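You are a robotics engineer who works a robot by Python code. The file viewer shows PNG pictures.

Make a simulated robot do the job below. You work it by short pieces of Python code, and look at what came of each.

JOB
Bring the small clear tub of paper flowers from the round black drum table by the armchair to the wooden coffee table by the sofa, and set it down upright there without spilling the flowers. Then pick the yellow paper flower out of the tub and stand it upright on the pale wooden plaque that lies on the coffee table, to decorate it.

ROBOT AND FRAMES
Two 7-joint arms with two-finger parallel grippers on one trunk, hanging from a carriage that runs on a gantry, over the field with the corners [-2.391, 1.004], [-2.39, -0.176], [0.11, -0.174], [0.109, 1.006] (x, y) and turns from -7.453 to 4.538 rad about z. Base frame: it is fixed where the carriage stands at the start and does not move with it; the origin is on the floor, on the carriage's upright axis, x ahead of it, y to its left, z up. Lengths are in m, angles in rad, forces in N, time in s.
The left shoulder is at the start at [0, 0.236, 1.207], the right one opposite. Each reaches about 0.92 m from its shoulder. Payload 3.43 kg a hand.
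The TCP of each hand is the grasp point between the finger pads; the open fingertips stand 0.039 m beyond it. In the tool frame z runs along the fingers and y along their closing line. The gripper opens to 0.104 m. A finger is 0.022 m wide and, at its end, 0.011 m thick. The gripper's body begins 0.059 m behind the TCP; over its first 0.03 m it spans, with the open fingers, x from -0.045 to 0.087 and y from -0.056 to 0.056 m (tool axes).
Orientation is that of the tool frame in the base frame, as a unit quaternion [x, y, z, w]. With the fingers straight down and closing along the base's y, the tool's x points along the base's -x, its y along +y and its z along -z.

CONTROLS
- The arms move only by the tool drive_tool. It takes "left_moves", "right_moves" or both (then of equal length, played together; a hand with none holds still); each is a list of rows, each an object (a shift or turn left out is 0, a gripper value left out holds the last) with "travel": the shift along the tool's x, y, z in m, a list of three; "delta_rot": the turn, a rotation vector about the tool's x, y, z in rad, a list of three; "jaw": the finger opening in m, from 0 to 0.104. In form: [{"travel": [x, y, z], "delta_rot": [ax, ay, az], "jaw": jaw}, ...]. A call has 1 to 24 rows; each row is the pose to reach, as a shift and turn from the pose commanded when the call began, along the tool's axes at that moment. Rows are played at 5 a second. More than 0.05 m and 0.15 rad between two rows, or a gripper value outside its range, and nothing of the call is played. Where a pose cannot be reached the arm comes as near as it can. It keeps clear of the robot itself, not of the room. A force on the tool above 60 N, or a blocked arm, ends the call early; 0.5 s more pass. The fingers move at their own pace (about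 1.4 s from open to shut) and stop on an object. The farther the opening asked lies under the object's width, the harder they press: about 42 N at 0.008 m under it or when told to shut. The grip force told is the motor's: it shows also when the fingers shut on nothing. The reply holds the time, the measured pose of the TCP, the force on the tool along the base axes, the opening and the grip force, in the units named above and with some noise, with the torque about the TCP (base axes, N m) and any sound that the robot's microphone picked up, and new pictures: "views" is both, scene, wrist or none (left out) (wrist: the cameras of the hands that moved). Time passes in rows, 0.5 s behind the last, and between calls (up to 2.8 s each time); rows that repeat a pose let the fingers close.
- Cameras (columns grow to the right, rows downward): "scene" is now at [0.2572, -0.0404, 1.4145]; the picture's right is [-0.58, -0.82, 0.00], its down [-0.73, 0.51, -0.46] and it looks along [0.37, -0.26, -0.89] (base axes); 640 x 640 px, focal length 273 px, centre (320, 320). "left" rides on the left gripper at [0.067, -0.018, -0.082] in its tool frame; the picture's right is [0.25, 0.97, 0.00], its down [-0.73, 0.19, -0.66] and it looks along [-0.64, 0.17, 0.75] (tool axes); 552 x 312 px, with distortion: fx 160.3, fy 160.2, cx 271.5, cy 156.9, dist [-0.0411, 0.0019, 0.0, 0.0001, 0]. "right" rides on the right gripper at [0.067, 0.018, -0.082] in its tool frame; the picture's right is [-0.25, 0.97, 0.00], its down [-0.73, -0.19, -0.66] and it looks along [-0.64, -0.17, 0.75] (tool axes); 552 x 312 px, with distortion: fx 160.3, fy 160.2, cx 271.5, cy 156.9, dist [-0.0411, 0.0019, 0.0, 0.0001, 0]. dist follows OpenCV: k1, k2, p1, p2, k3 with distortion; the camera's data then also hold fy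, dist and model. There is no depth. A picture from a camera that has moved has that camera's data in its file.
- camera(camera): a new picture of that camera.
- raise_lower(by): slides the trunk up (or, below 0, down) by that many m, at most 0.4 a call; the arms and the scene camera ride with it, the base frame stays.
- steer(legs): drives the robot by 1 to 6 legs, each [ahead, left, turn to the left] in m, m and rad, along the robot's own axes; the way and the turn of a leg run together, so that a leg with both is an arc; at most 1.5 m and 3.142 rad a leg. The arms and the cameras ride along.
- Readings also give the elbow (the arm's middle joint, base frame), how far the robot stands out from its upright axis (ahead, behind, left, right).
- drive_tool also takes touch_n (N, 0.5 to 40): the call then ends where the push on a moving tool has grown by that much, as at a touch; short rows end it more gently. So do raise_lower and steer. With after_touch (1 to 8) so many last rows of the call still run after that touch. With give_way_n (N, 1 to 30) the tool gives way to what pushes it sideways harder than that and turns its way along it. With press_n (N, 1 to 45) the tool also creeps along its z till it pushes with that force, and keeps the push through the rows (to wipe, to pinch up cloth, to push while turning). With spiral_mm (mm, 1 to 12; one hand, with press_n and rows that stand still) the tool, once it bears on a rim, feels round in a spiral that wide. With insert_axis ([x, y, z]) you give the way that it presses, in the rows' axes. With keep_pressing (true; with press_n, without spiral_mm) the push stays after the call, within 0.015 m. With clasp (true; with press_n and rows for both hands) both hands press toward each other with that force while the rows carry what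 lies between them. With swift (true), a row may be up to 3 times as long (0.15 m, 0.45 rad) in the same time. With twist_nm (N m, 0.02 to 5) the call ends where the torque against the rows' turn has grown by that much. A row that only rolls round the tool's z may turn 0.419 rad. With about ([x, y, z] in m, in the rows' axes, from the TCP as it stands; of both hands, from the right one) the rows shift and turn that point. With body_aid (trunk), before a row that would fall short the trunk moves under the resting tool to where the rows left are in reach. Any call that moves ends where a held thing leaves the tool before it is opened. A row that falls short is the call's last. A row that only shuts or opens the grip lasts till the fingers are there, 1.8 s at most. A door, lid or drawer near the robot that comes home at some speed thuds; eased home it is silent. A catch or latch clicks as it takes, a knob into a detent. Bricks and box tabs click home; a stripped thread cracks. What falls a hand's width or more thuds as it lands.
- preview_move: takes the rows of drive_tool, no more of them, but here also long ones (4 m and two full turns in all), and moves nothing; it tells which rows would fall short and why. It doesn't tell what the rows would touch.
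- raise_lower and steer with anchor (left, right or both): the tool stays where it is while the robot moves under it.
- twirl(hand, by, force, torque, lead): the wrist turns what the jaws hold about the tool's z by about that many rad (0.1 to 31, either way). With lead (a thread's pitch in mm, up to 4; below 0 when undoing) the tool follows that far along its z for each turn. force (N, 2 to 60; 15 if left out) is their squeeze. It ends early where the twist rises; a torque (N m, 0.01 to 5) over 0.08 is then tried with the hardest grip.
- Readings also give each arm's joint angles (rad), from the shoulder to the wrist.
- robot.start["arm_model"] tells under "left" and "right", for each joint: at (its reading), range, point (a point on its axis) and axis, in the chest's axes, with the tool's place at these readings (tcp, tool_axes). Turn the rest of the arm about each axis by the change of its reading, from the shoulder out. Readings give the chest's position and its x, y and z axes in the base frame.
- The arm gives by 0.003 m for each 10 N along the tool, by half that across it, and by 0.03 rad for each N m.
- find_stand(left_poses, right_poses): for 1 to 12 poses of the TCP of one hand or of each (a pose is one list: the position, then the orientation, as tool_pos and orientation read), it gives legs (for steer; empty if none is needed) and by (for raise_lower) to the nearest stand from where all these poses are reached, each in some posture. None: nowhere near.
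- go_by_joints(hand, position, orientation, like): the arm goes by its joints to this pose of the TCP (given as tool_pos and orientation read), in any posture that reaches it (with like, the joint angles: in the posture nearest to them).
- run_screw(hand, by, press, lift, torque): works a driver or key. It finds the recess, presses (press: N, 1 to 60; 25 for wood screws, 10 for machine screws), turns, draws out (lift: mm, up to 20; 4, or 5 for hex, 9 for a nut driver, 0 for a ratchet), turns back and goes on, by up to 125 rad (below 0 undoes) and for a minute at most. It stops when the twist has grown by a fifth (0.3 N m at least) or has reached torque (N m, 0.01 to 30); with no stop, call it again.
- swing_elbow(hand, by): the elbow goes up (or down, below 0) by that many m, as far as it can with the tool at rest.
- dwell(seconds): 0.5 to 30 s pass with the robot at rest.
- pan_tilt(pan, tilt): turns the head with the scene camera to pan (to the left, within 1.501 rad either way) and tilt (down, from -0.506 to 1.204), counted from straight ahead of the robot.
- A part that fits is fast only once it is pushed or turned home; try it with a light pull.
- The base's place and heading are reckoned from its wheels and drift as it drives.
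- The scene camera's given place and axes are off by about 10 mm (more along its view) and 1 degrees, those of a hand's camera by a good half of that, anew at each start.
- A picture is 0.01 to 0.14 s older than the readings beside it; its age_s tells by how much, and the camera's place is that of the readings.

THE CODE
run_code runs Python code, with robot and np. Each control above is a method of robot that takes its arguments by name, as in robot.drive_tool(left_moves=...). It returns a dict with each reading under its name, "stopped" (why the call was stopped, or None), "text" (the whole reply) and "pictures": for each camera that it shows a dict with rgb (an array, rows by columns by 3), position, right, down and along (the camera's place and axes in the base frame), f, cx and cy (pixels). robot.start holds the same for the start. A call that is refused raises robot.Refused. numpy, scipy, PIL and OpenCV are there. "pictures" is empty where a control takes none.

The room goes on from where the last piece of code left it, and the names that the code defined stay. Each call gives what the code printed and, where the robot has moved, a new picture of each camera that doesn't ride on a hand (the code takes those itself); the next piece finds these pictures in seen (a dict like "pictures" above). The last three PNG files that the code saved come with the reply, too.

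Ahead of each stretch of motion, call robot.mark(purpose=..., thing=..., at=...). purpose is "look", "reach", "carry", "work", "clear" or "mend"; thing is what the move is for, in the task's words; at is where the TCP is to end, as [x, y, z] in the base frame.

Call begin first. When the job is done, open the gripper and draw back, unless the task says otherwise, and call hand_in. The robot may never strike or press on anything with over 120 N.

Request:
begin()

```text
The code runs in /workdir/runs/start0.
time_s: 0.0
left_tool_pos: [0.3953, 0.0771, 0.8069]
left_orientation: [0.0, 1.0, 0.0, 0.0]
left_contact_force: [0.5, -0.5, 0.0]
left_moment: [0.02, 0.04, -0.01]
left_opening: 0.104
left_grip_force: 0.1
left_joint angles: [-0.382, -0.374, 0.918, 1.351, 0.934, -2.431, 1.314]
left_elbow: [0.0541, 0.2164, 0.9377]
right_tool_pos: [0.3412, -0.2143, 0.8343]
right_orientation: [-0.001, 1.0, 0.0, 0.0]
right_contact_force: [-0.3, -0.6, 1.6]
right_moment: [-0.01, 0.04, 0.0]
right_opening: 0.104
right_grip_force: 0.1
right_joint angles: [-0.065, -0.436, 0.578, 1.916, 1.861, 2.847, 1.925]
right_elbow: [-0.0067, -0.2366, 0.9053]
trunk travel left (down, up): [-0.3, 0.34]
robot x, y, heading: [0.0012, -0.0016, 0.001]
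stands out: [0.452, 0.141, 0.333, 0.311]
chest position: [-0.0004, 0.0002, 1.2061]
chest axes: [[1.0, 0.0, 0.0], [0.0, 1.0, 0.0], [0.0, 0.0, 1.0]]
head pan, tilt: [-0.614, 1.098]
at 0 s; pictures: scene
```

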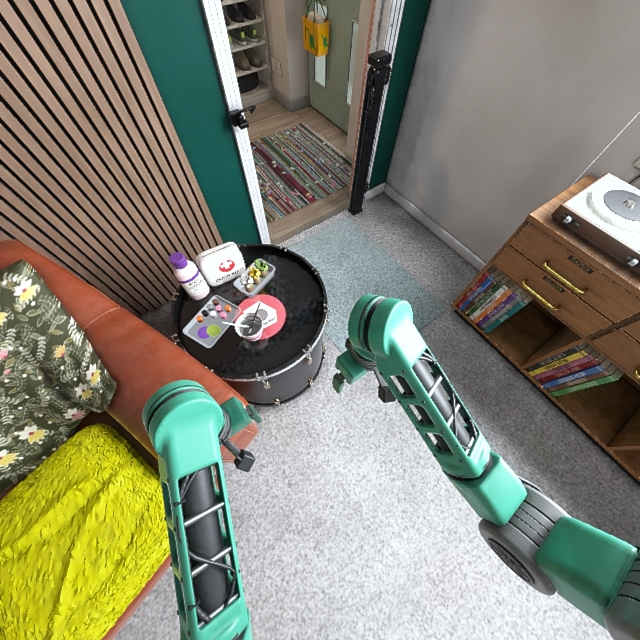

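```python
import json
from PIL import Image
s=robot.start
print({k:v for k,v in s.items() if k not in('pictures','text')})
p=s['pictures']['scene']
print({k:v for k,v in p.items() if k!='rgb'})
im=Image.fromarray(p['rgb'])
im.crop((160,220,340,400)).resize((1080,1080),Image.LANCZOS).save('crop.png')
```

```text
{'stopped': None, 'time_s': 0.0, 'left_tool_pos': [0.3953, 0.0771, 0.8069], 'left_orientation': [0.0, 1.0, 0.0, 0.0], 'left_contact_force': [0.5, -0.5, 0.0], 'left_moment': [0.02, 0.04, -0.01], 'left_opening': 0.104, 'left_grip_force': 0.1, 'left_joint angles': [-0.382, -0.374, 0.918, 1.351, 0.934, -2.431, 1.314], 'left_elbow': [0.0541, 0.2164, 0.9377], 'right_tool_pos': [0.3412, -0.2143, 0.8343], 'right_orientation': [-0.001, 1.0, 0.0, 0.0], 'right_contact_force': [-0.3, -0.6, 1.6], 'right_moment': [-0.01, 0.04, 0.0], 'right_opening': 0.104, 'right_grip_force': 0.1, 'right_joint angles': [-0.065, -0.436, 0.578, 1.916, 1.861, 2.847, 1.925], 'right_elbow': [-0.0067, -0.2366, 0.9053], 'trunk travel left (down, up)': [-0.3, 0.34], 'robot x, y, heading': [0.0012, -0.0016, 0.001], 'stands out': [0.452, 0.141, 0.333, 0.311], 'chest position': [-0.0004, 0.0002, 1.2061], 'chest axes': [[1.0, 0.0, 0.0], [0.0, 1.0, 0.0], [0.0, 0.0, 1.0]], 'head pan, tilt': [-0.614, 1.098], 'arm_model': {'left': {'at': [-0.38153, -0.37333, 0.91804, 1.35019, 0.93305, -2.43159, 1.31493], 'range': [[-1.8675, 1.8675], [-1.15192, 2.16421], [-0.45379, 1.65806], [0.03491, 2.56563], [-2.86234, 2.86234], [-2.86234, 2.86234], [-3.00197, 3.00197]], 'point': [[0.0, 0.2359, 0.1028], [0.0, 0.2359, 0.0], [-0.0547, 0.2579, -0.1505], [0.0528, 0.2147, -0.2694], [0.1699, 0.1677, -0.2666], [0.3952, 0.0774, -0.185], [0.3952, 0.0773, -0.255]], 'axis': [[0.0, 0.0, 1.0], [-0.3723, -0.9281, 0.0], [-0.3723, -0.9281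, 0.0], [-0.3723, -0.9281, 0.0], [-0.8797, 0.3529, -0.3186], [-0.8377, -0.2194, 0.5001], [-0.0001, 0.0001, 1.0]], 'slides': [False, False, False, False, False, False, False], 'tcp': [0.3953, 0.0773, -0.3994], 'tool_axes': [[-1.0, -0.0003, -0.0001], [-0.0003, 1.0, -0.0001], [0.0001, -0.0001, -1.0]]}, 'right': {'at': [-0.06423, -0.43633, 0.57735, 1.91672, 1.86017, 2.84681, 1.92475], 'range': [[-1.8675, 1.8675], [-1.15192, 2.16421], [-0.45379, 1.65806], [0.03491, 2.56563], [-2.86234, 2.86234], [-2.86234, 2.86234], [-3.00197, 3.00197]], 'point': [[0.0, -0.2359, 0.1028], [0.0, -0.2359, 0.0], [-0.0682, -0.2403, -0.1465], [-0.0084, -0.2365, -0.3014], [0.1154, -0.2285, -0.2781], [0.3412, -0.214, -0.1583], [0.3413, -0.2139, -0.2283]], 'axis': [[0.0, 0.0, -1.0], [0.0641, -0.9979, 0.0], [0.0641, -0.9979, 0.0], [0.0641, -0.9979, 0.0], [0.882, 0.0567, 0.4679], [0.8128, 0.2999, -0.4994], [0.0006, 0.0009, -1.0]], 'slides': [False, False, False, False, False, False, False], 'tcp': [0.3414, -0.2138, -0.3728], 'tool_axes': [[-1.0, 0.0008, -0.0006], [0.0008, 1.0, 0.0009], [0.0006, 0.0009, -1.0]]}}}
{'position': array([ 0.2572, -0.0404,  1.4145]), 'right': array([-0.5764, -0.8171,  0.    ]), 'down': array([-0.7276,  0.5133, -0.4552]), 'along': array([ 0.372 , -0.2624, -0.8904]), 'f': 273.0, 'cx': 320.0, 'cy': 320.0, 'age_s': 0.018}
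at 0 s; pictures: crop.png
```

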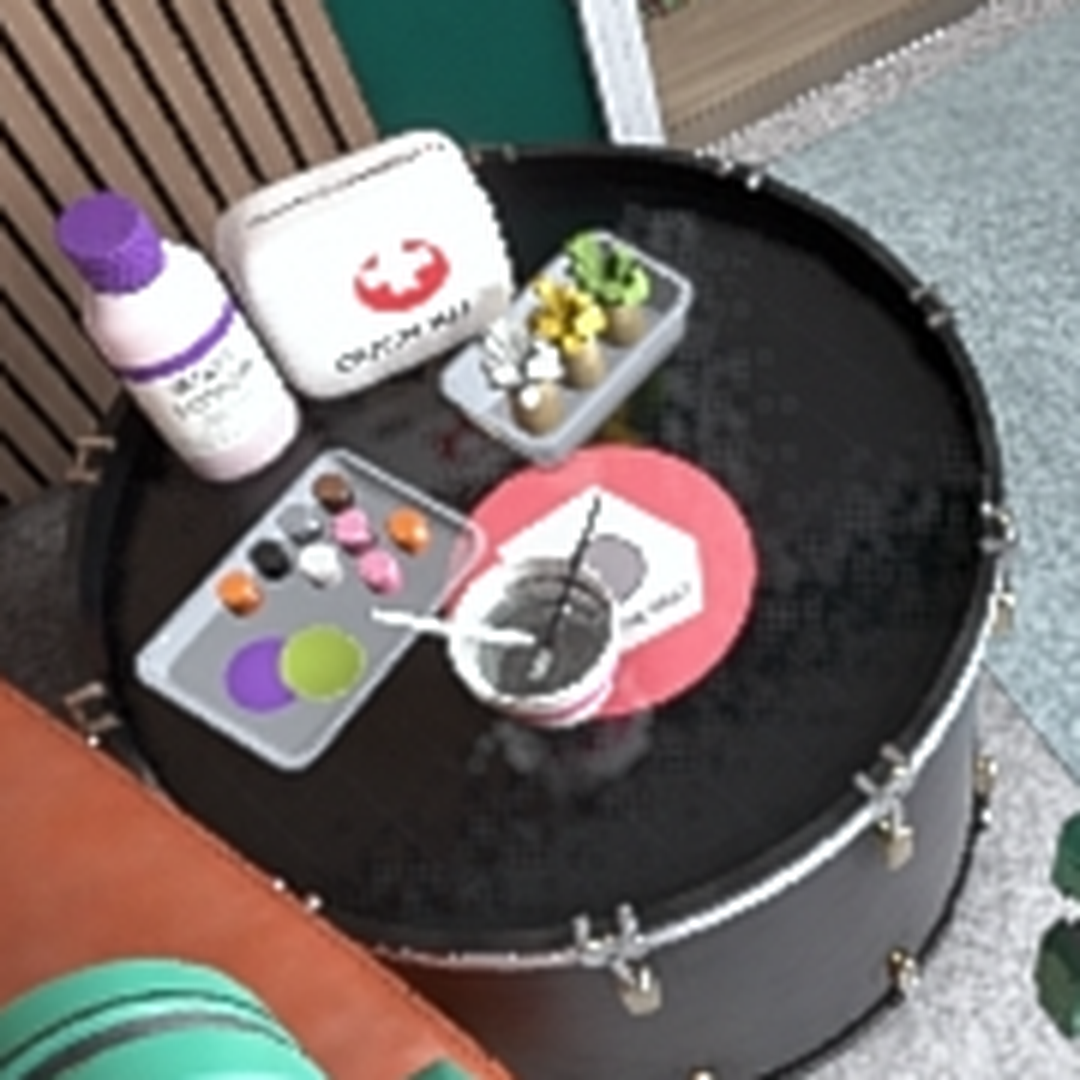

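```python
import cv2
def grab(name):
    r=robot.camera(camera=name); return r['pictures'][name]
def ray(p,u,v):
    if 'dist' in p:
        K=np.array([[p['f'],0,p['cx']],[0,p.get('fy',p['f']),p['cy']],[0,0,1]])
        x,y=cv2.undistortPoints(np.array([[[u,v]]],float),K,np.array(p['dist'],float))[0,0]
    else:
        x,y=(u-p['cx'])/p['f'],(v-p['cy'])/p['f']
    d=np.array(p['along'])+x*np.array(p['right'])+y*np.array(p['down'])
    return np.array(p['position']),d/np.linalg.norm(d)
def hit(p,u,v,z):
    o,d=ray(p,u,v); return o+d*(z-o[2])/d[2]
def proj(p,P):
    P=np.atleast_2d(P)-np.array(p['position'])
    x=P@np.array(p['right']);y=P@np.array(p['down']);z=P@np.array(p['along'])
    x=x/z;y=y/z
    if 'dist' in p:
        k1,k2,p1,p2,k3=p['dist'];r2=x*x+y*y;k=1+k1*r2+k2*r2*r2+k3*r2**3
        x,y=x*k+2*p1*x*y+p2*(r2+2*x*x),y*k+p1*(r2+2*y*y)+2*p2*x*y
    return np.stack([p['cx']+p['f']*x,p['cy']+p.get('fy',p['f'])*y],1)
def tri(obs):
    A=np.zeros((3,3));b=np.zeros(3)
    for p,u,v in obs:
        o,d=ray(p,u,v);M=np.eye(3)-np.outer(d,d);A+=M;b+=M@o
    X=np.linalg.solve(A,b)
    return X,[np.round(proj(p,X)[0]-[u,v],1) for p,u,v in obs]
def save(p,name,box=None,k=2):
    im=Image.fromarray(p['rgb'])
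    if box: im=im.crop(box)
    im.resize((int(im.width*k),int(im.height*k)),Image.LANCZOS).save(name)
S0=s['pictures']['scene']
L0=grab('left');R0=grab('right')
print({k:v for k,v in L0.items() if k!='rgb'})
save(L0,'l.png');save(R0,'r.png')
for z in (0.35,0.4,0.45,0.5):
    print(z,hit(S0,255,281,z),hit(S0,173,320,z),hit(S0,327,307,z))
```

```text
{'position': array([0.3291, 0.0602, 0.8883]), 'right': array([-2.532e-01,  9.674e-01, -1.000e-04]), 'down': array([0.7293, 0.1909, 0.657 ]), 'along': array([ 0.6356,  0.1663, -0.7539]), 'f': 160.3, 'cx': 271.5, 'cy': 156.9, 'fy': 160.2, 'dist': array([-0.0411,  0.0019,  0.    ,  0.0001,  0.    ]), 'model': 'radial', 'age_s': 0.021}
0.35 [ 1.04803319 -0.22248423  0.35      ] [1.07299295 0.17189856 0.35      ] [ 0.7373798  -0.41755884  0.35      ]
0.4 [ 1.01088744 -0.21393166  0.4       ] [1.03467483 0.16192681 0.4       ] [ 0.71482556 -0.39984353  0.4       ]
0.45 [ 0.97374168 -0.20537909  0.45      ] [0.9963567  0.15195506 0.45      ] [ 0.69227132 -0.38212823  0.45      ]
0.5 [ 0.93659592 -0.19682652  0.5       ] [0.95803857 0.14198331 0.5       ] [ 0.66971708 -0.36441292  0.5       ]
at 0 s; pictures: l.png, r.png
```

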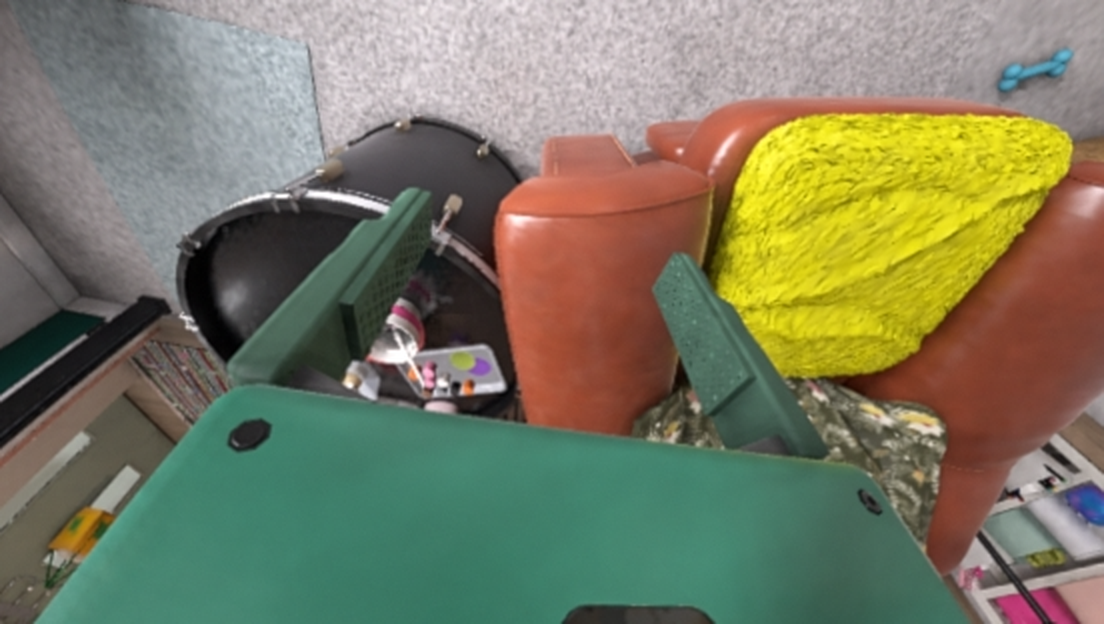

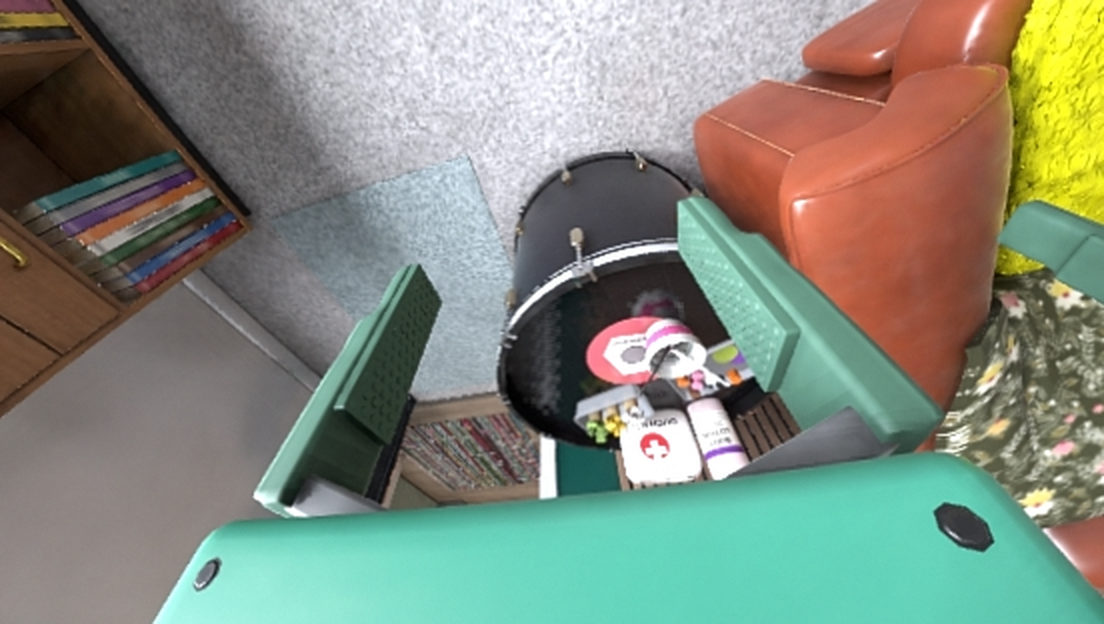

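```python
save(R0,'r.png',(270,140,390,250),9)
save(L0,'l.png',(160,130,270,220),9)
save(S0,'s.png',(225,250,285,305),18)
print(tri([(S0,262.2,314.5),(R0,317,177.5)]))
```

```text
(array([ 0.79149878, -0.14369741,  0.48732958]), [array([-0.2,  0.4]), array([-0.4,  0.3])])
at 0 s; pictures: r.png, l.png, s.png
```

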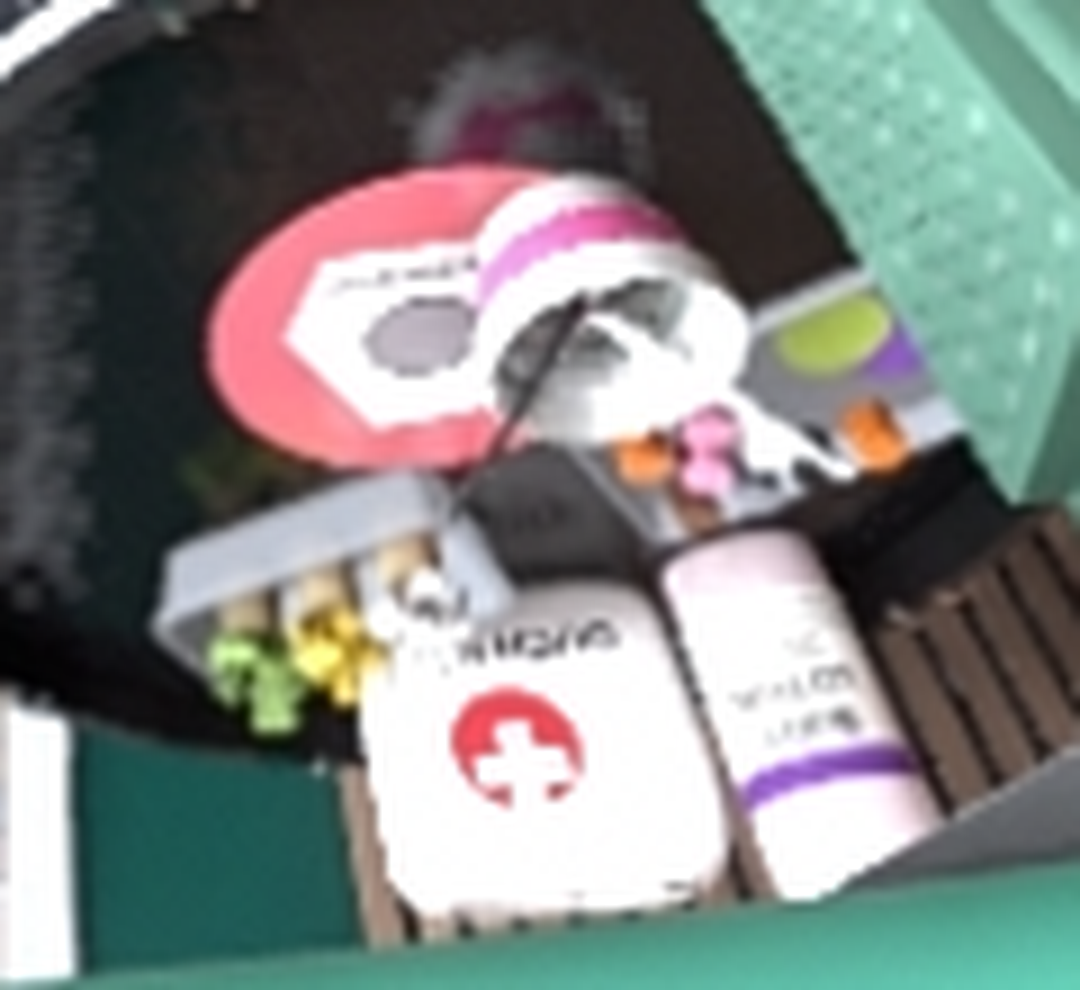

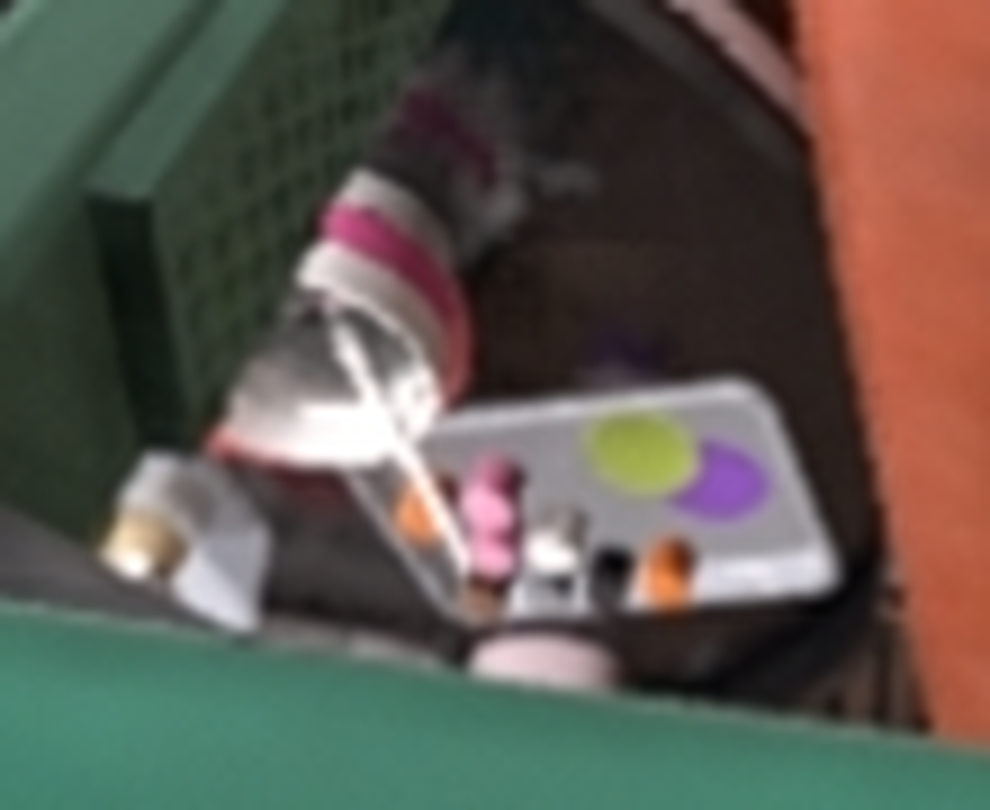

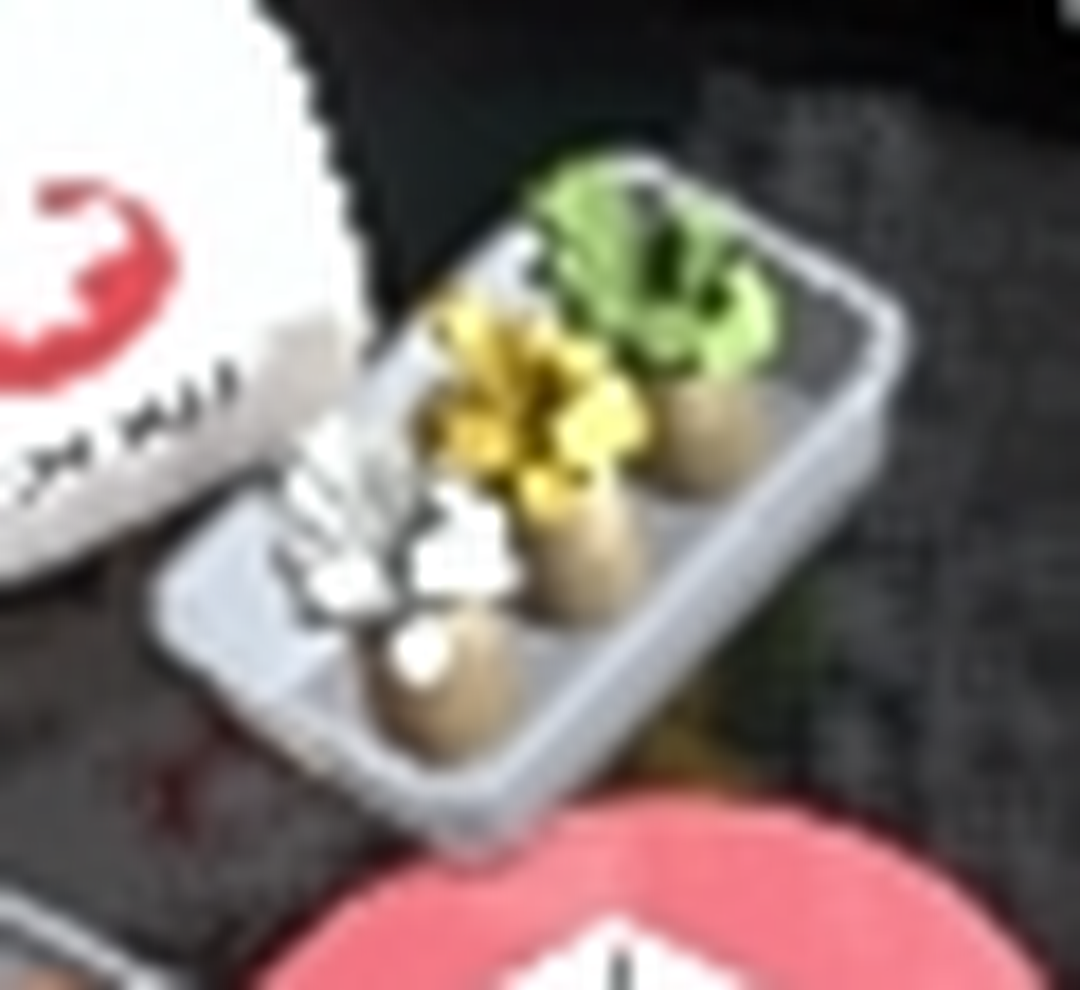

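```python
def sp(x,y): return (225+x/18-0.5,250+y/18-0.5)
def rp(x,y): return (270+x/9-0.5,140+y/9-0.5)
def cp(x,y): return (160+x/6-0.5,220+y/6-0.5)
print('C',tri([(S0,*sp(905,330)),(R0,*rp(155,625))]))
print('A',tri([(S0,*sp(150,605)),(R0,*rp(512,605))]))
print('B',tri([(S0,*sp(445,805)),(R0,*rp(440,520))]))
print('green',tri([(S0,*sp(650,270)),(R0,*rp(258,680))]))
print('yellow',tri([(S0,*sp(535,400)),(R0,*rp(335,655))]))
print('centre',tri([(S0,*cp(613,567)),(R0,*rp(422,337))]))
print('green disc',tri([(S0,*cp(322,662)),(R0,*rp(833,333)),(L0,160+643/9-.5,130+452/9-.5)]))
print('cross',tri([(S0,*cp(402,270)),(R0,*rp(518,760))]))
print('brush tip',tri([(S0,*cp(597,495)),(R0,*rp(450,515))]))
for z in (0.515,0.525):
  for n,q in dict(A=(150,605),B=(445,810),C=(910,330),D=(625,150)).items(): print(z,n,hit(S0,*sp(*q),z))
for n,q in dict(kitL=(320,398),kitR=(515,320),lot=(250,470)).items(): print(n,hit(S0,*cp(*q),0.487))
```

```text
C (array([ 0.93230822, -0.2937227 ,  0.52115865]), [array([ 0.5, -0.5]), array([ 0.6, -0.2])])
A (array([ 0.96333608, -0.11777277,  0.52066256]), [array([ 0.2, -0.2]), array([ 0.2, -0.1])])
B (array([ 0.88295892, -0.14722218,  0.5173113 ]), [array([ 0.3, -0.4]), array([ 0.4, -0.2])])
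green (array([ 0.96365898, -0.24900899,  0.54176553]), [array([ 0.3, -0.3]), array([ 0.4, -0.2])])
yellow (array([ 0.94415781, -0.20912015,  0.54500672]), [array([ 0.2, -0.2]), array([ 0.2, -0.1])])
centre (array([ 0.80138523, -0.14442583,  0.47563824]), [array([-0.2,  0.4]), array([-0.3,  0.3])])
green disc (array([0.83857031, 0.03456726, 0.48018381]), [array([1.6, 1. ]), array([-1.2, -0.2]), array([1.4, 2.3])])
cross (array([ 1.00751058, -0.13140298,  0.58002088]), [array([ 0., -0.]), array([0., 0.])])
brush tip (array([ 0.79220269, -0.15153432,  0.57595906]), [array([ 0.1, -0.1]), array([ 0.1, -0. ])])
0.515 A [ 0.96729697 -0.11730253  0.515     ]
0.515 B [ 0.88248209 -0.1449018   0.515     ]
0.515 C [ 0.93559284 -0.29338789  0.515     ]
0.515 D [ 1.01866326 -0.26606483  0.515     ]
0.525 A [ 0.95940261 -0.11644758  0.525     ]
0.525 B [ 0.87553065 -0.14374002  0.525     ]
0.525 C [ 0.92805095 -0.29057535  0.525     ]
0.525 D [ 1.01019785 -0.26355605  0.525     ]
kitL [ 1.02433255 -0.04695112  0.487     ]
kitR [ 1.00600189 -0.18619795  0.487     ]
lot [0.99835945 0.01567209 0.487     ]
at 0 s; pictures: none, as the robot has not moved
```

```python
from scipy.spatial.transform import Rotation as Rot
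def Rdown(xdir_ang,tilt=0):
    x=np.array([np.cos(xdir_ang),np.sin(xdir_ang),0]);z=np.array([0,0,-1.]);y=np.cross(z,x)
    return Rot.from_matrix(np.stack([x,y,z],1))*Rot.from_rotvec([0,tilt,0])
def pose(p,R): return [float(a) for a in p]+[float(a) for a in R.as_quat()]
for ang in (-70.4,109.6):
    R=Rdown(np.radians(ang))
    ps=[pose([0.957,-0.235,z],R) for z in (0.52,0.6,0.68)]
    for h in('left','right'):
        try:
            r=robot.find_stand(**{h+'_poses':ps}); print(ang,h,r['text'])
        except Exception as e: print(ang,h,e)
for n,q in dict(cab1=(455,311),cab2=(640,482),post=(355,213),wall=(480,268)).items(): print(n,hit(S0,*q,0))
for n,q in dict(arm1=(255,430),arm2=(215,375),arm3=(110,305),arm4=(115,385)).items(): print(n,hit(S0,*q,0.62))
print(tri([(S0,257,430),(R0,392,98)]))
```

```text
-70.4 left legs: [[0.1103, -0.1709, 0.0], [0.0, 0.0, -1.571]]
by: -0.3
-70.4 right legs: [[0.1103, -0.1709, 0.0], [0.0, 0.0, 1.571]]
by: -0.3
109.6 left legs: [[0.1103, -0.1709, 0.0], [0.0, 0.0, -1.571]]
by: -0.3
109.6 right legs: [[0.1103, -0.1709, 0.0], [0.0, 0.0, 1.571]]
by: -0.3
cab1 [ 4.36484210e-01 -1.14464002e+00  2.22044605e-16]
cab2 [-0.63913897 -1.1563528   0.        ]
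post [ 1.4159948  -1.16951525  0.        ]
wall [ 0.5612808  -1.51713808  0.        ]
arm1 [0.41706418 0.0624233  0.62      ]
arm2 [0.61889777 0.08521871 0.62      ]
arm3 [1.04249494 0.26985294 0.62      ]
arm4 [0.75961051 0.33616546 0.62      ]
(array([0.44901383, 0.05034982, 0.56013966]), [array([  0.6, -10. ]), array([  8.7, -11.9])])
at 0 s; pictures: scene
```

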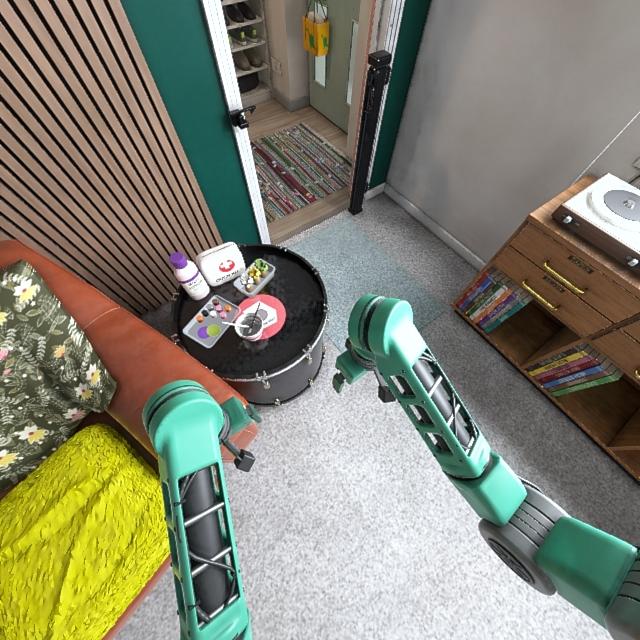

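```python
def arc(cur,goal):
    th=goal[2]-cur[2]
    c,s_=np.cos(cur[2]),np.sin(cur[2])
    d=np.array([[c,s_],[-s_,c]])@(np.array(goal[:2])-np.array(cur[:2]))
    if abs(th)<1e-6: return [float(d[0]),float(d[1]),0.]
    V=np.array([[np.sin(th)/th,-(1-np.cos(th))/th],[(1-np.cos(th))/th,np.sin(th)/th]])
    a=np.linalg.solve(V,d); return [float(a[0]),float(a[1]),float(th)]
leg=arc([0.0012,-0.0016,0.001],[0.1,-0.165,-1.5]);print(leg)
robot.mark(purpose='reach',thing='small clear tub of paper flowers',at=[0.957,-0.235,0.525])
r=robot.steer(legs=[leg]);print(r['text'])
S1=r['pictures']['scene'];save(S1,'s1.png',k=1.5)
```

```text
[0.20208839802572318, -0.05755689469144854, -1.501]
time_s: 4.2
left_tool_pos: [0.2043, -0.5516, 0.8073]
left_orientation: [0.681, 0.732, 0.0, 0.0]
left_contact_force: [0.6, 0.4, -1.7]
left_moment: [-0.02, 0.01, -0.02]
left_opening: 0.104
left_grip_force: 0.0
left_joint angles: [-0.382, -0.374, 0.918, 1.351, 0.934, -2.431, 1.314]
left_elbow: [0.3155, -0.1986, 0.9384]
right_tool_pos: [-0.0906, -0.5191, 0.8335]
right_orientation: [0.681, 0.732, 0.001, 0.0]
right_contact_force: [0.6, -0.3, -0.3]
right_moment: [0.0, 0.02, -0.03]
right_opening: 0.104
right_grip_force: 0.1
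right_joint angles: [-0.065, -0.436, 0.578, 1.916, 1.861, 2.847, 1.925]
right_elbow: [-0.139, -0.1711, 0.9037]
trunk travel left (down, up): [-0.3, 0.34]
robot x, y, heading: [0.0984, -0.1621, -1.502]
stands out: [0.452, 0.141, 0.333, 0.311]
chest position: [0.0989, -0.1635, 1.208]
chest axes: [[0.0717, -0.9974, 0.0], [0.9974, 0.0717, 0.0001], [-0.0001, 0.0, 1.0]]
head pan, tilt: [-0.614, 1.098]
at 4 s; pictures: scene, s1.png
```

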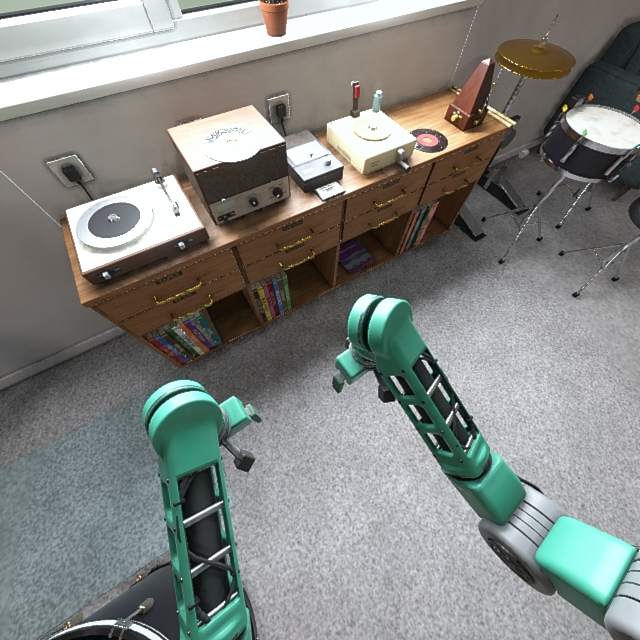

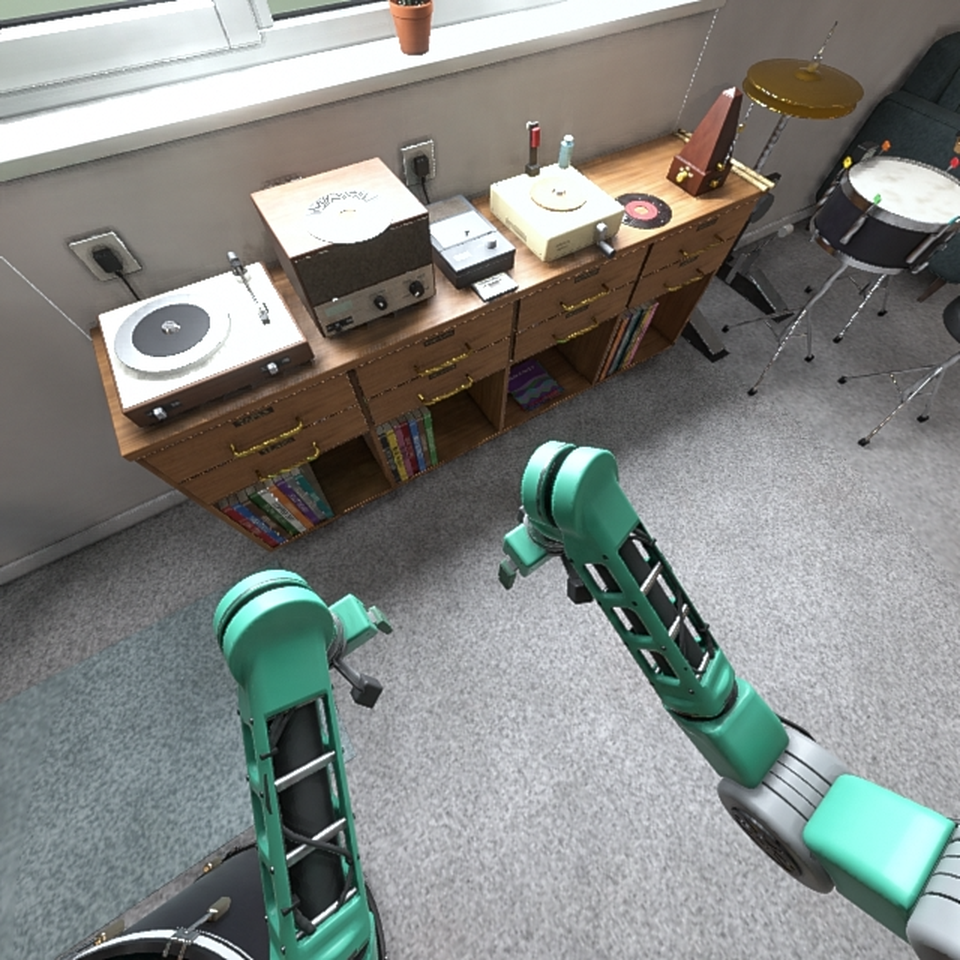

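```python
r=robot.pan_tilt(pan=1.5,tilt=0.72)
S2=r['pictures']['scene']
r=robot.raise_lower(by=-0.29);print(r['text'])
S3=grab('scene')
print({k:v for k,v in S3.items() if k!='rgb'})
for nm,p in(('s2.png',S2),('s3.png',S3)):
    u,v=proj(p,[0.93,-0.18,0.53])[0];u=int(u);v=int(v)
    print(nm,u-60,v-60)
    save(p,nm,(u-60,v-60,u+60,v+60),9)
```

```text
time_s: 10.6
left_tool_pos: [0.2032, -0.552, 0.5183]
left_orientation: [0.681, 0.732, 0.0, 0.0]
left_contact_force: [-0.1, -0.6, -0.4]
left_moment: [0.0, -0.03, 0.01]
left_opening: 0.104
left_grip_force: 0.0
left_joint angles: [-0.38, -0.363, 0.892, 1.367, 0.934, -2.433, 1.316]
left_elbow: [0.3175, -0.1972, 0.6497]
right_tool_pos: [-0.0893, -0.5187, 0.5433]
right_orientation: [0.681, 0.732, 0.001, 0.0]
right_contact_force: [-0.1, -0.4, 0.2]
right_moment: [0.0, 0.02, -0.02]
right_opening: 0.104
right_grip_force: 0.1
right_joint angles: [-0.065, -0.419, 0.543, 1.932, 1.866, 2.841, 1.93]
right_elbow: [-0.1355, -0.171, 0.6164]
trunk travel left (down, up): [-0.01, 0.63]
robot x, y, heading: [0.0984, -0.1622, -1.502]
stands out: [0.452, 0.139, 0.332, 0.311]
chest position: [0.0988, -0.1632, 0.9196]
chest axes: [[0.0714, -0.9974, 0.0], [0.9974, 0.0714, 0.0], [0.0, 0.0, 1.0]]
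head pan, tilt: [1.499, 0.723]
{'position': array([ 0.2078, -0.3628,  1.1588]), 'right': array([-4.e-04, -1.e+00,  0.e+00]), 'down': array([-6.611e-01,  2.000e-04, -7.503e-01]), 'along': array([ 7.503e-01, -3.000e-04, -6.611e-01]), 'f': 273.0, 'cx': 320.0, 'cy': 320.0, 'age_s': 0.04}
s2.png 216 309
s3.png 207 258
at 11 s; pictures: scene, s2.png, s3.png
```

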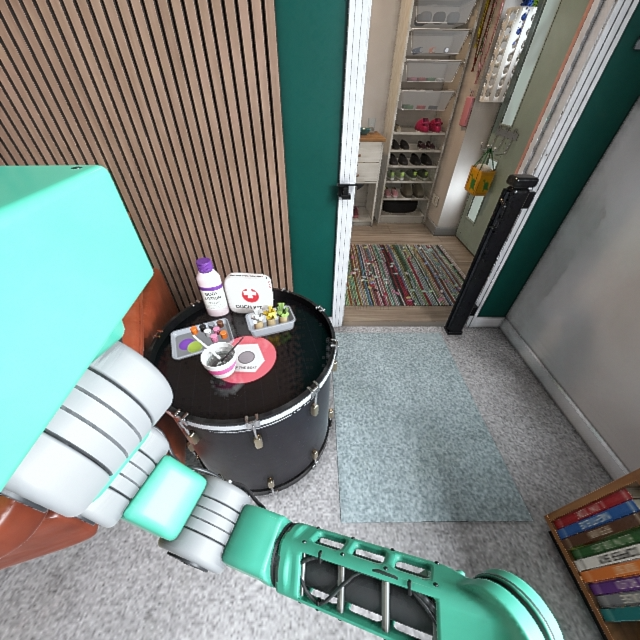

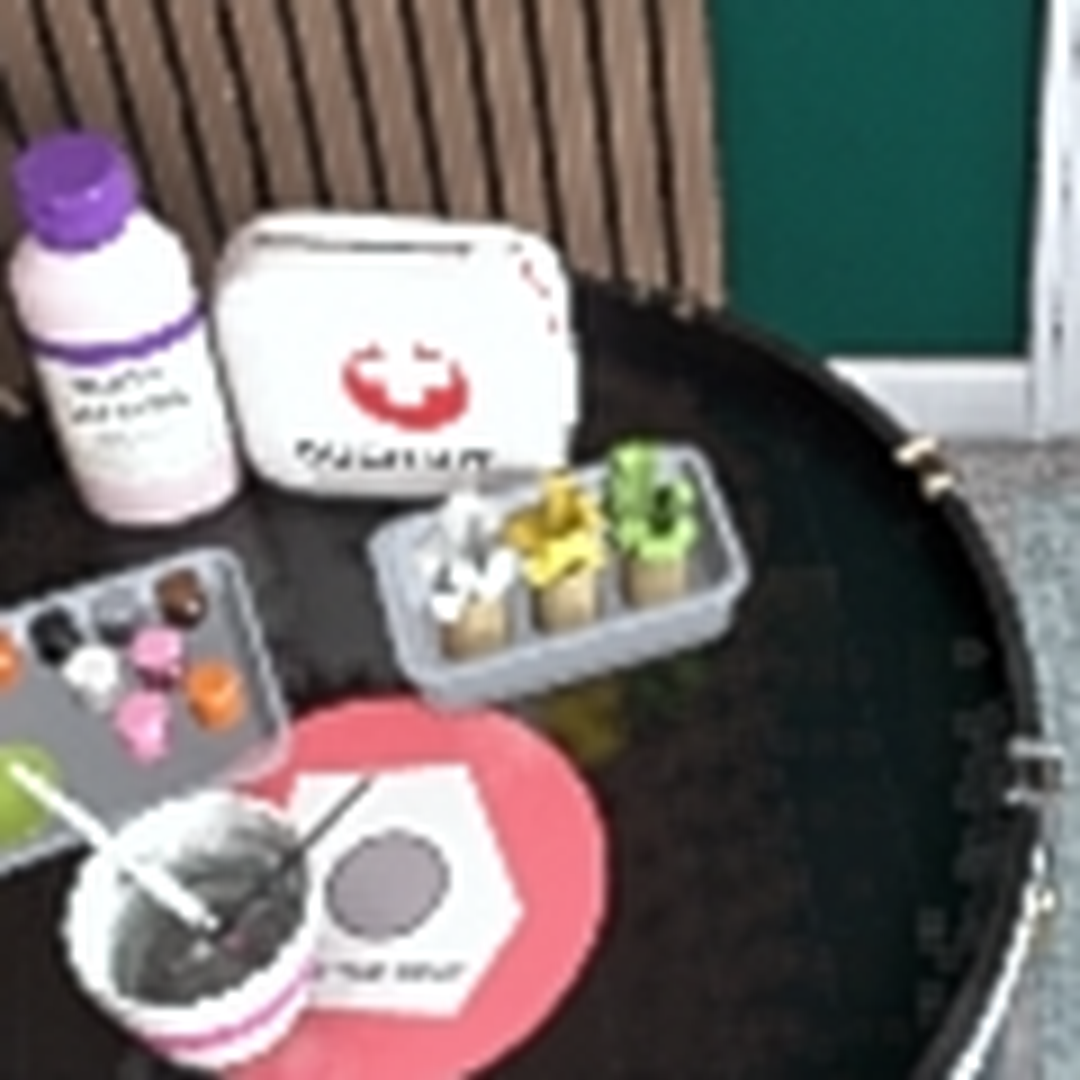

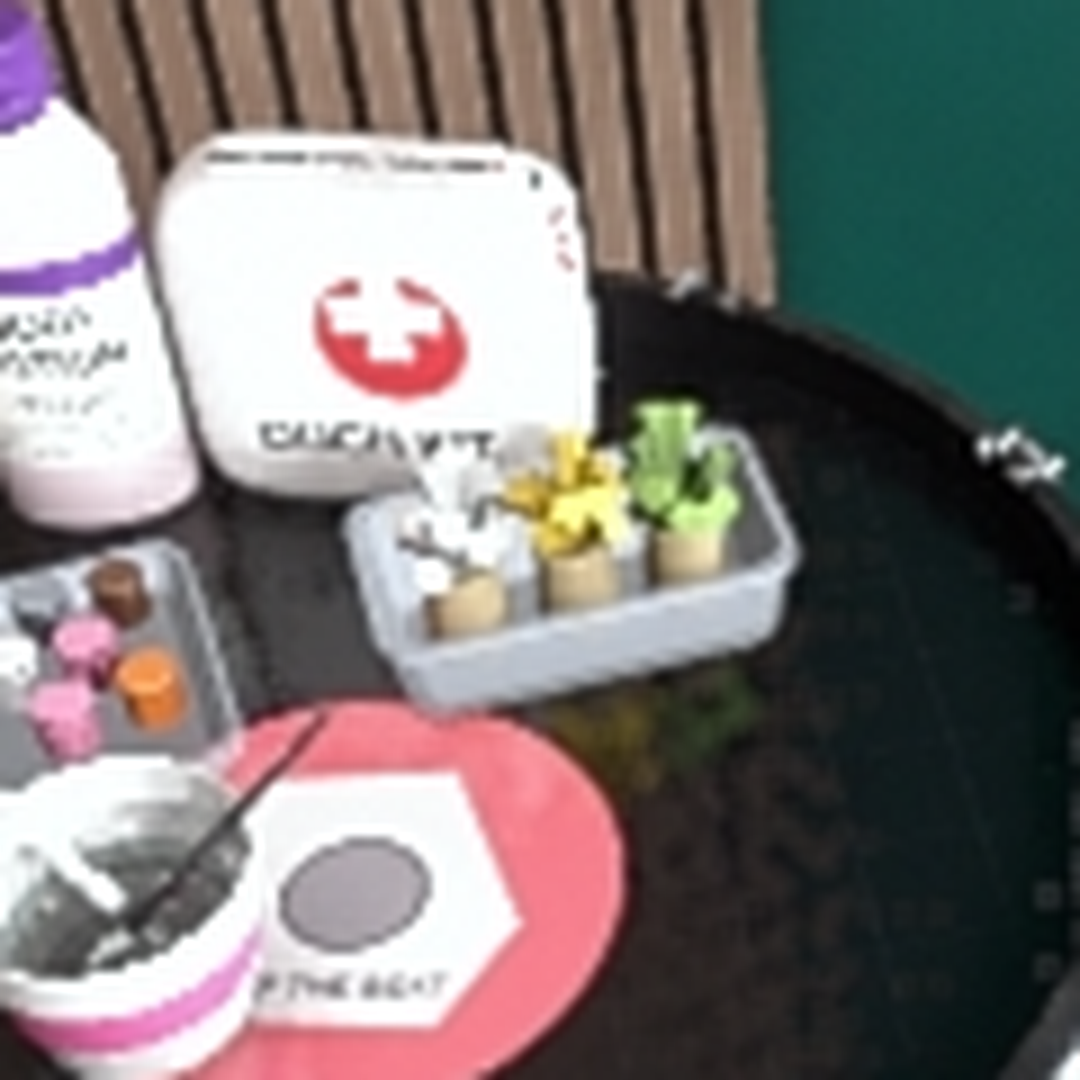

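```python
def a2(x,y): return (S2,216+x/9-.5,309+y/9-.5)
def a3(x,y): return (S3,207+x/9-.5,258+y/9-.5)
def a0(x,y): return (S0,*cp(x,y))
def as_(x,y): return (S0,*sp(x,y))
def ar(x,y): return (R0,*rp(x,y))
np.set_printoptions(precision=4,suppress=True)
F=dict(
 centre=[a0(613,567),ar(422,337),a2(388,885),a3(356,894)],
 hexR=[a0(699,541),ar(283,338),a2(524,911),a3(524,921)],
 hexT=[a0(598,484),ar(378,425),a2(467,764),a3(457,772)],
 cross=[a0(402,265),ar(518,762),a2(403,376),a3(386,323)],
 A=[as_(150,605),ar(512,605),a2(370,535),a3(345,515)],
 B=[as_(445,805),ar(440,520),a2(425,675),a3(405,662)],
 C=[as_(905,330),ar(155,625),a2(747,583),a3(798,562)],
 D=[as_(630,155),a2(692,449),a3(735,428)],
 green=[as_(650,270),ar(258,680),a2(650,503),a3(682,468)],
 yellow=[as_(535,400),ar(335,655),a2(558,527),a3(568,495)],
 brush=[a0(597,495),ar(450,515),a2(372,780),a3(325,715)],
 orange=[a0(407,527),a2(214,684),a3(148,668)],
 kitTR=[a0(443,143),a2(515,246),a3(532,172)],
)
for k,o in F.items(): print(k,*tri(o))
```

```text
centre [ 0.7714 -0.1375  0.5099] [array([0.4, 2.7]), array([2.8, 1.6]), array([ 2.3, -0.4]), array([ 1.7, -0.2])]
hexR [ 0.7624 -0.1947  0.504 ] [array([0.6, 1.8]), array([2.8, 1.4]), array([ 2.1, -0.3]), array([1.2, 0.3])]
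hexT [ 0.8343 -0.1608  0.5043] [array([0.3, 2.4]), array([2.6, 1.5]), array([ 2.1, -0.3]), array([ 1.5, -0. ])]
cross [ 0.9771 -0.1248  0.6036] [array([0.2, 2.9]), array([2.8, 1.7]), array([ 2.4, -0.6]), array([1.7, 0. ])]
A [ 0.9267 -0.1106  0.5507] [array([0.6, 2.7]), array([3.5, 1.4]), array([ 2.4, -0.5]), array([ 1.9, -0.2])]
B [ 0.8583 -0.1417  0.539 ] [array([0.9, 1.7]), array([2.6, 0.6]), array([ 1.7, -0.6]), array([ 1.2, -0.4])]
C [ 0.9031 -0.282   0.5461] [array([0.9, 1.8]), array([2.4, 1. ]), array([ 1.7, -0.6]), array([0.9, 0.1])]
D [ 0.9664 -0.2501  0.5653] [array([0.2, 1.7]), array([ 0.8, -0.6]), array([-0.3, -1. ])]
green [ 0.9321 -0.238   0.5672] [array([0.6, 2.1]), array([2.6, 1.3]), array([ 1.9, -0.6]), array([1.2, 0.3])]
yellow [ 0.9134 -0.199   0.5708] [array([0.3, 2.3]), array([2.8, 1.5]), array([ 2.1, -0.2]), array([ 1.6, -0. ])]
brush [ 0.7653 -0.1449  0.6015] [array([0.8, 2.5]), array([3.3, 1.5]), array([ 2.2, -1.1]), array([1.7, 0.3])]
orange [ 0.8507 -0.0472  0.5453] [array([0.5, 1.8]), array([ 0.7, -1. ]), array([-0.1, -0.9])]
kitTR [ 0.9919 -0.179   0.6692] [array([-0.3,  1.9]), array([1.7, 0.1]), array([-0.7, -1.8])]
at 11 s; pictures: none, as the robot has not moved
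```

```python
from scipy.optimize import least_squares
def tag(p,cam,stand): p['cam']=cam;p['stand']=stand;return p
tag(S0,'scene',0);tag(R0,'right',0);tag(L0,'left',0);tag(S2,'scene',1);tag(S3,'scene',1)
STAND={0:(0,0),1:(0.0984,-0.162)}
def corr(p,c,st=None):
    M=np.stack([p['right'],p['down'],p['along']],1)
    q=dict(p);pos=np.array(p['position'])+M@c[3:6];M=M@Rot.from_rotvec(c[:3]).as_matrix()
    if st is not None:
        o=np.array([*STAND[p['stand']],0]);Z=Rot.from_rotvec([0,0,st[2]]).as_matrix()
        pos=o+Z@(pos-o)+[st[0],st[1],0];M=Z@M
    q['position']=pos;q['right'],q['down'],q['along']=M.T;return q
CAMS=['scene','left','right']
SIG=dict(scene=np.array([.011]*3+[.006,.006,.009]),left=np.array([.007]*3+[.0035,.0035,.005]),right=np.array([.007]*3+[.0035,.0035,.005]))
def bundle(F,ref,extra=None,sp_=0.5,known={},prior=None,stsig=(.004,.004,.005),verbose=True):
    names=list(F);stands=sorted({o[0]['stand'] for v in list(F.values())+[k[1] for k in known.values()] for o in v}-{ref})
    x0=np.concatenate([np.zeros(18+3*len(stands))]+[tri(F[n])[0] for n in names])
    def un(x):
        C={c:x[6*i:6*i+6] for i,c in enumerate(CAMS)}
        T={s_:x[18+3*i:21+3*i] for i,s_ in enumerate(stands)};T[ref]=None
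        k=18+3*len(stands)
        return C,T,{n:x[k+3*i:k+3*i+3] for i,n in enumerate(names)}
    def res(x):
        C,T,P=un(x);r=[];cache={}
        def cc(p):
            if id(p) not in cache: cache[id(p)]=corr(p,C[p['cam']],T[p['stand']])
            return cache[id(p)]
        for n in names:
            for p,u,v in F[n]: r+=list((proj(cc(p),P[n])[0]-[u,v])/sp_)
        for n,(X,ob) in known.items():
            for p,u,v in ob: r+=list((proj(corr(p,C[p['cam']]),X)[0]-[u,v])/1.0)
        for c in CAMS: r+=list(C[c]/SIG[c])
        for s_ in stands: r+=list(T[s_]/np.array(stsig))
        if extra: r+=list(extra(P))
        return np.array(r)
    o=least_squares(res,x0,x_scale=0.01,loss='soft_l1',f_scale=2)
    C,T,P=un(o.x)
    cov=np.linalg.pinv(o.jac.T@o.jac);sd=un(np.sqrt(np.diag(cov)))[2]
    if verbose:
        print('cost',o.cost,C,T)
        for n in names: print(n,P[n],'sd',sd[n],[tuple(np.round(proj(corr(p,C[p['cam']],T[p['stand']]),P[n])[0]-[u,v],1).tolist()) for p,u,v in F[n]])
    return C,T,P
def ex(P): return [(P['centre'][2]-P['hexR'][2])/.001,(P['centre'][2]-P['hexT'][2])/.001]+[(P['A'][2]-P[k][2])/.002 for k in 'BCD']
C,T,P=bundle(F,1,ex)
```

```text
cost 20.20081553345672 {'scene': array([-0.0008,  0.015 , -0.0052, -0.0003,  0.0045,  0.0039]), 'left': array([ 0., -0.,  0.,  0., -0.,  0.]), 'right': array([-0.0022, -0.0021, -0.001 , -0.0009,  0.0013, -0.0001])} {0: array([-0.0012, -0.0005,  0.0028]), 1: None}
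centre [ 0.7681 -0.1478  0.5045] sd [0.0072 0.0051 0.0065] [(-0.6, 0.5), (-0.2, 0.0), (0.2, 0.0), (0.3, 0.0)]
hexR [ 0.7555 -0.2056  0.5044] sd [0.0073 0.0047 0.0066] [(0.1, -0.4), (-0.1, 0.3), (-0.0, 0.1), (-0.3, 0.2)]
hexT [ 0.8265 -0.1721  0.5044] sd [0.0077 0.0051 0.0065] [(-0.1, 0.2), (-0.2, 0.4), (-0.1, 0.2), (0.0, -0.0)]
cross [ 0.9688 -0.1356  0.6014] sd [0.008  0.0056 0.006 ] [(-0.1, 0.6), (0.0, 0.2), (0.2, -0.1), (0.1, -0.1)]
A [ 0.9225 -0.1211  0.545 ] sd [0.0078 0.0056 0.006 ] [(-0.1, 0.4), (0.6, -0.4), (0.4, -0.2), (0.5, -0.1)]
B [ 0.846  -0.1537  0.5432] sd [0.0074 0.0052 0.0062] [(1.0, -0.5), (-0.3, -0.2), (-0.6, 0.1), (-0.6, -0.6)]
C [ 0.8965 -0.2921  0.5447] sd [0.0081 0.0048 0.0061] [(0.4, -0.3), (-0.2, -0.3), (-0.3, -0.3), (-0.3, 0.0)]
D [ 0.9729 -0.2638  0.5458] sd [0.0087 0.0053 0.0062] [(-0.3, -0.2), (0.1, -0.0), (0.1, 0.4)]
green [ 0.9256 -0.2482  0.5652] sd [0.0084 0.0051 0.0064] [(0.2, -0.1), (-0.0, -0.1), (-0.1, -0.3), (-0.1, 0.2)]
yellow [ 0.9063 -0.2093  0.569 ] sd [0.0081 0.0051 0.0063] [(-0.1, 0.1), (0.1, 0.1), (0.0, 0.2), (0.2, -0.1)]
brush [ 0.7589 -0.1549  0.6001] sd [0.0068 0.0048 0.0059] [(0.3, 0.3), (0.2, 0.0), (-0.0, -0.6), (0.1, 0.2)]
orange [ 0.8527 -0.0592  0.5287] sd [0.0073 0.0055 0.0072] [(0.1, -0.5), (-0.3, -0.2), (-0.0, 0.4)]
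kitTR [ 0.9964 -0.1915  0.6522] sd [0.009  0.0055 0.0066] [(-0.4, -0.1), (1.0, 0.9), (-0.3, -0.4)]
at 11 s; pictures: none, as the robot has not moved
```

```python
tag(S1,'scene',1)
def cc(p): return corr(p,C[p['cam']],T.get(p['stand']))
save(S1,'g1.png',(130,360,290,490),6)
save(S1,'g2.png',(310,280,430,420),7)
F['txtL']=[a0(340,365),ar(618,635),a2(298,452),a3(262,435)]
F['txtR']=[a0(470,307),a2(493,460),a3(495,440)]
F['zipL']=[a0(248,220),a2(253,239),a3(207,157)]
C,T,P=bundle(F,1,ex,verbose=False)
for k in('txtL','txtR','zipL','kitTR','cross','A','B','C','D'):print(k,P[k])
for z in (0.55,0.58,0.6,0.62,0.64):
    print(z,hit(cc(S2),*a2(578,380)[1:],z),hit(cc(S3),*a3(595,330)[1:],z))
```

```text
txtL [ 0.9747 -0.0759  0.5422]
txtR [ 0.9734 -0.1679  0.5394]
zipL [ 1.003  -0.0708  0.6551]
kitTR [ 0.9973 -0.1919  0.6528]
cross [ 0.9697 -0.1361  0.6018]
A [ 0.9233 -0.1215  0.5454]
B [ 0.8466 -0.1542  0.5436]
C [ 0.8972 -0.2928  0.5451]
D [ 0.9739 -0.2644  0.5462]
0.55 [ 1.0139 -0.2061  0.55  ] [ 1.0367 -0.2014  0.55  ]
0.58 [ 0.9867 -0.2114  0.58  ] [ 0.9954 -0.2094  0.58  ]
0.6 [ 0.9686 -0.215   0.6   ] [ 0.9679 -0.2148  0.6   ]
0.62 [ 0.9504 -0.2185  0.62  ] [ 0.9403 -0.2202  0.62  ]
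0.64 [ 0.9323 -0.222   0.64  ] [ 0.9128 -0.2256  0.64  ]
at 11 s; pictures: g1.png, g2.png
```

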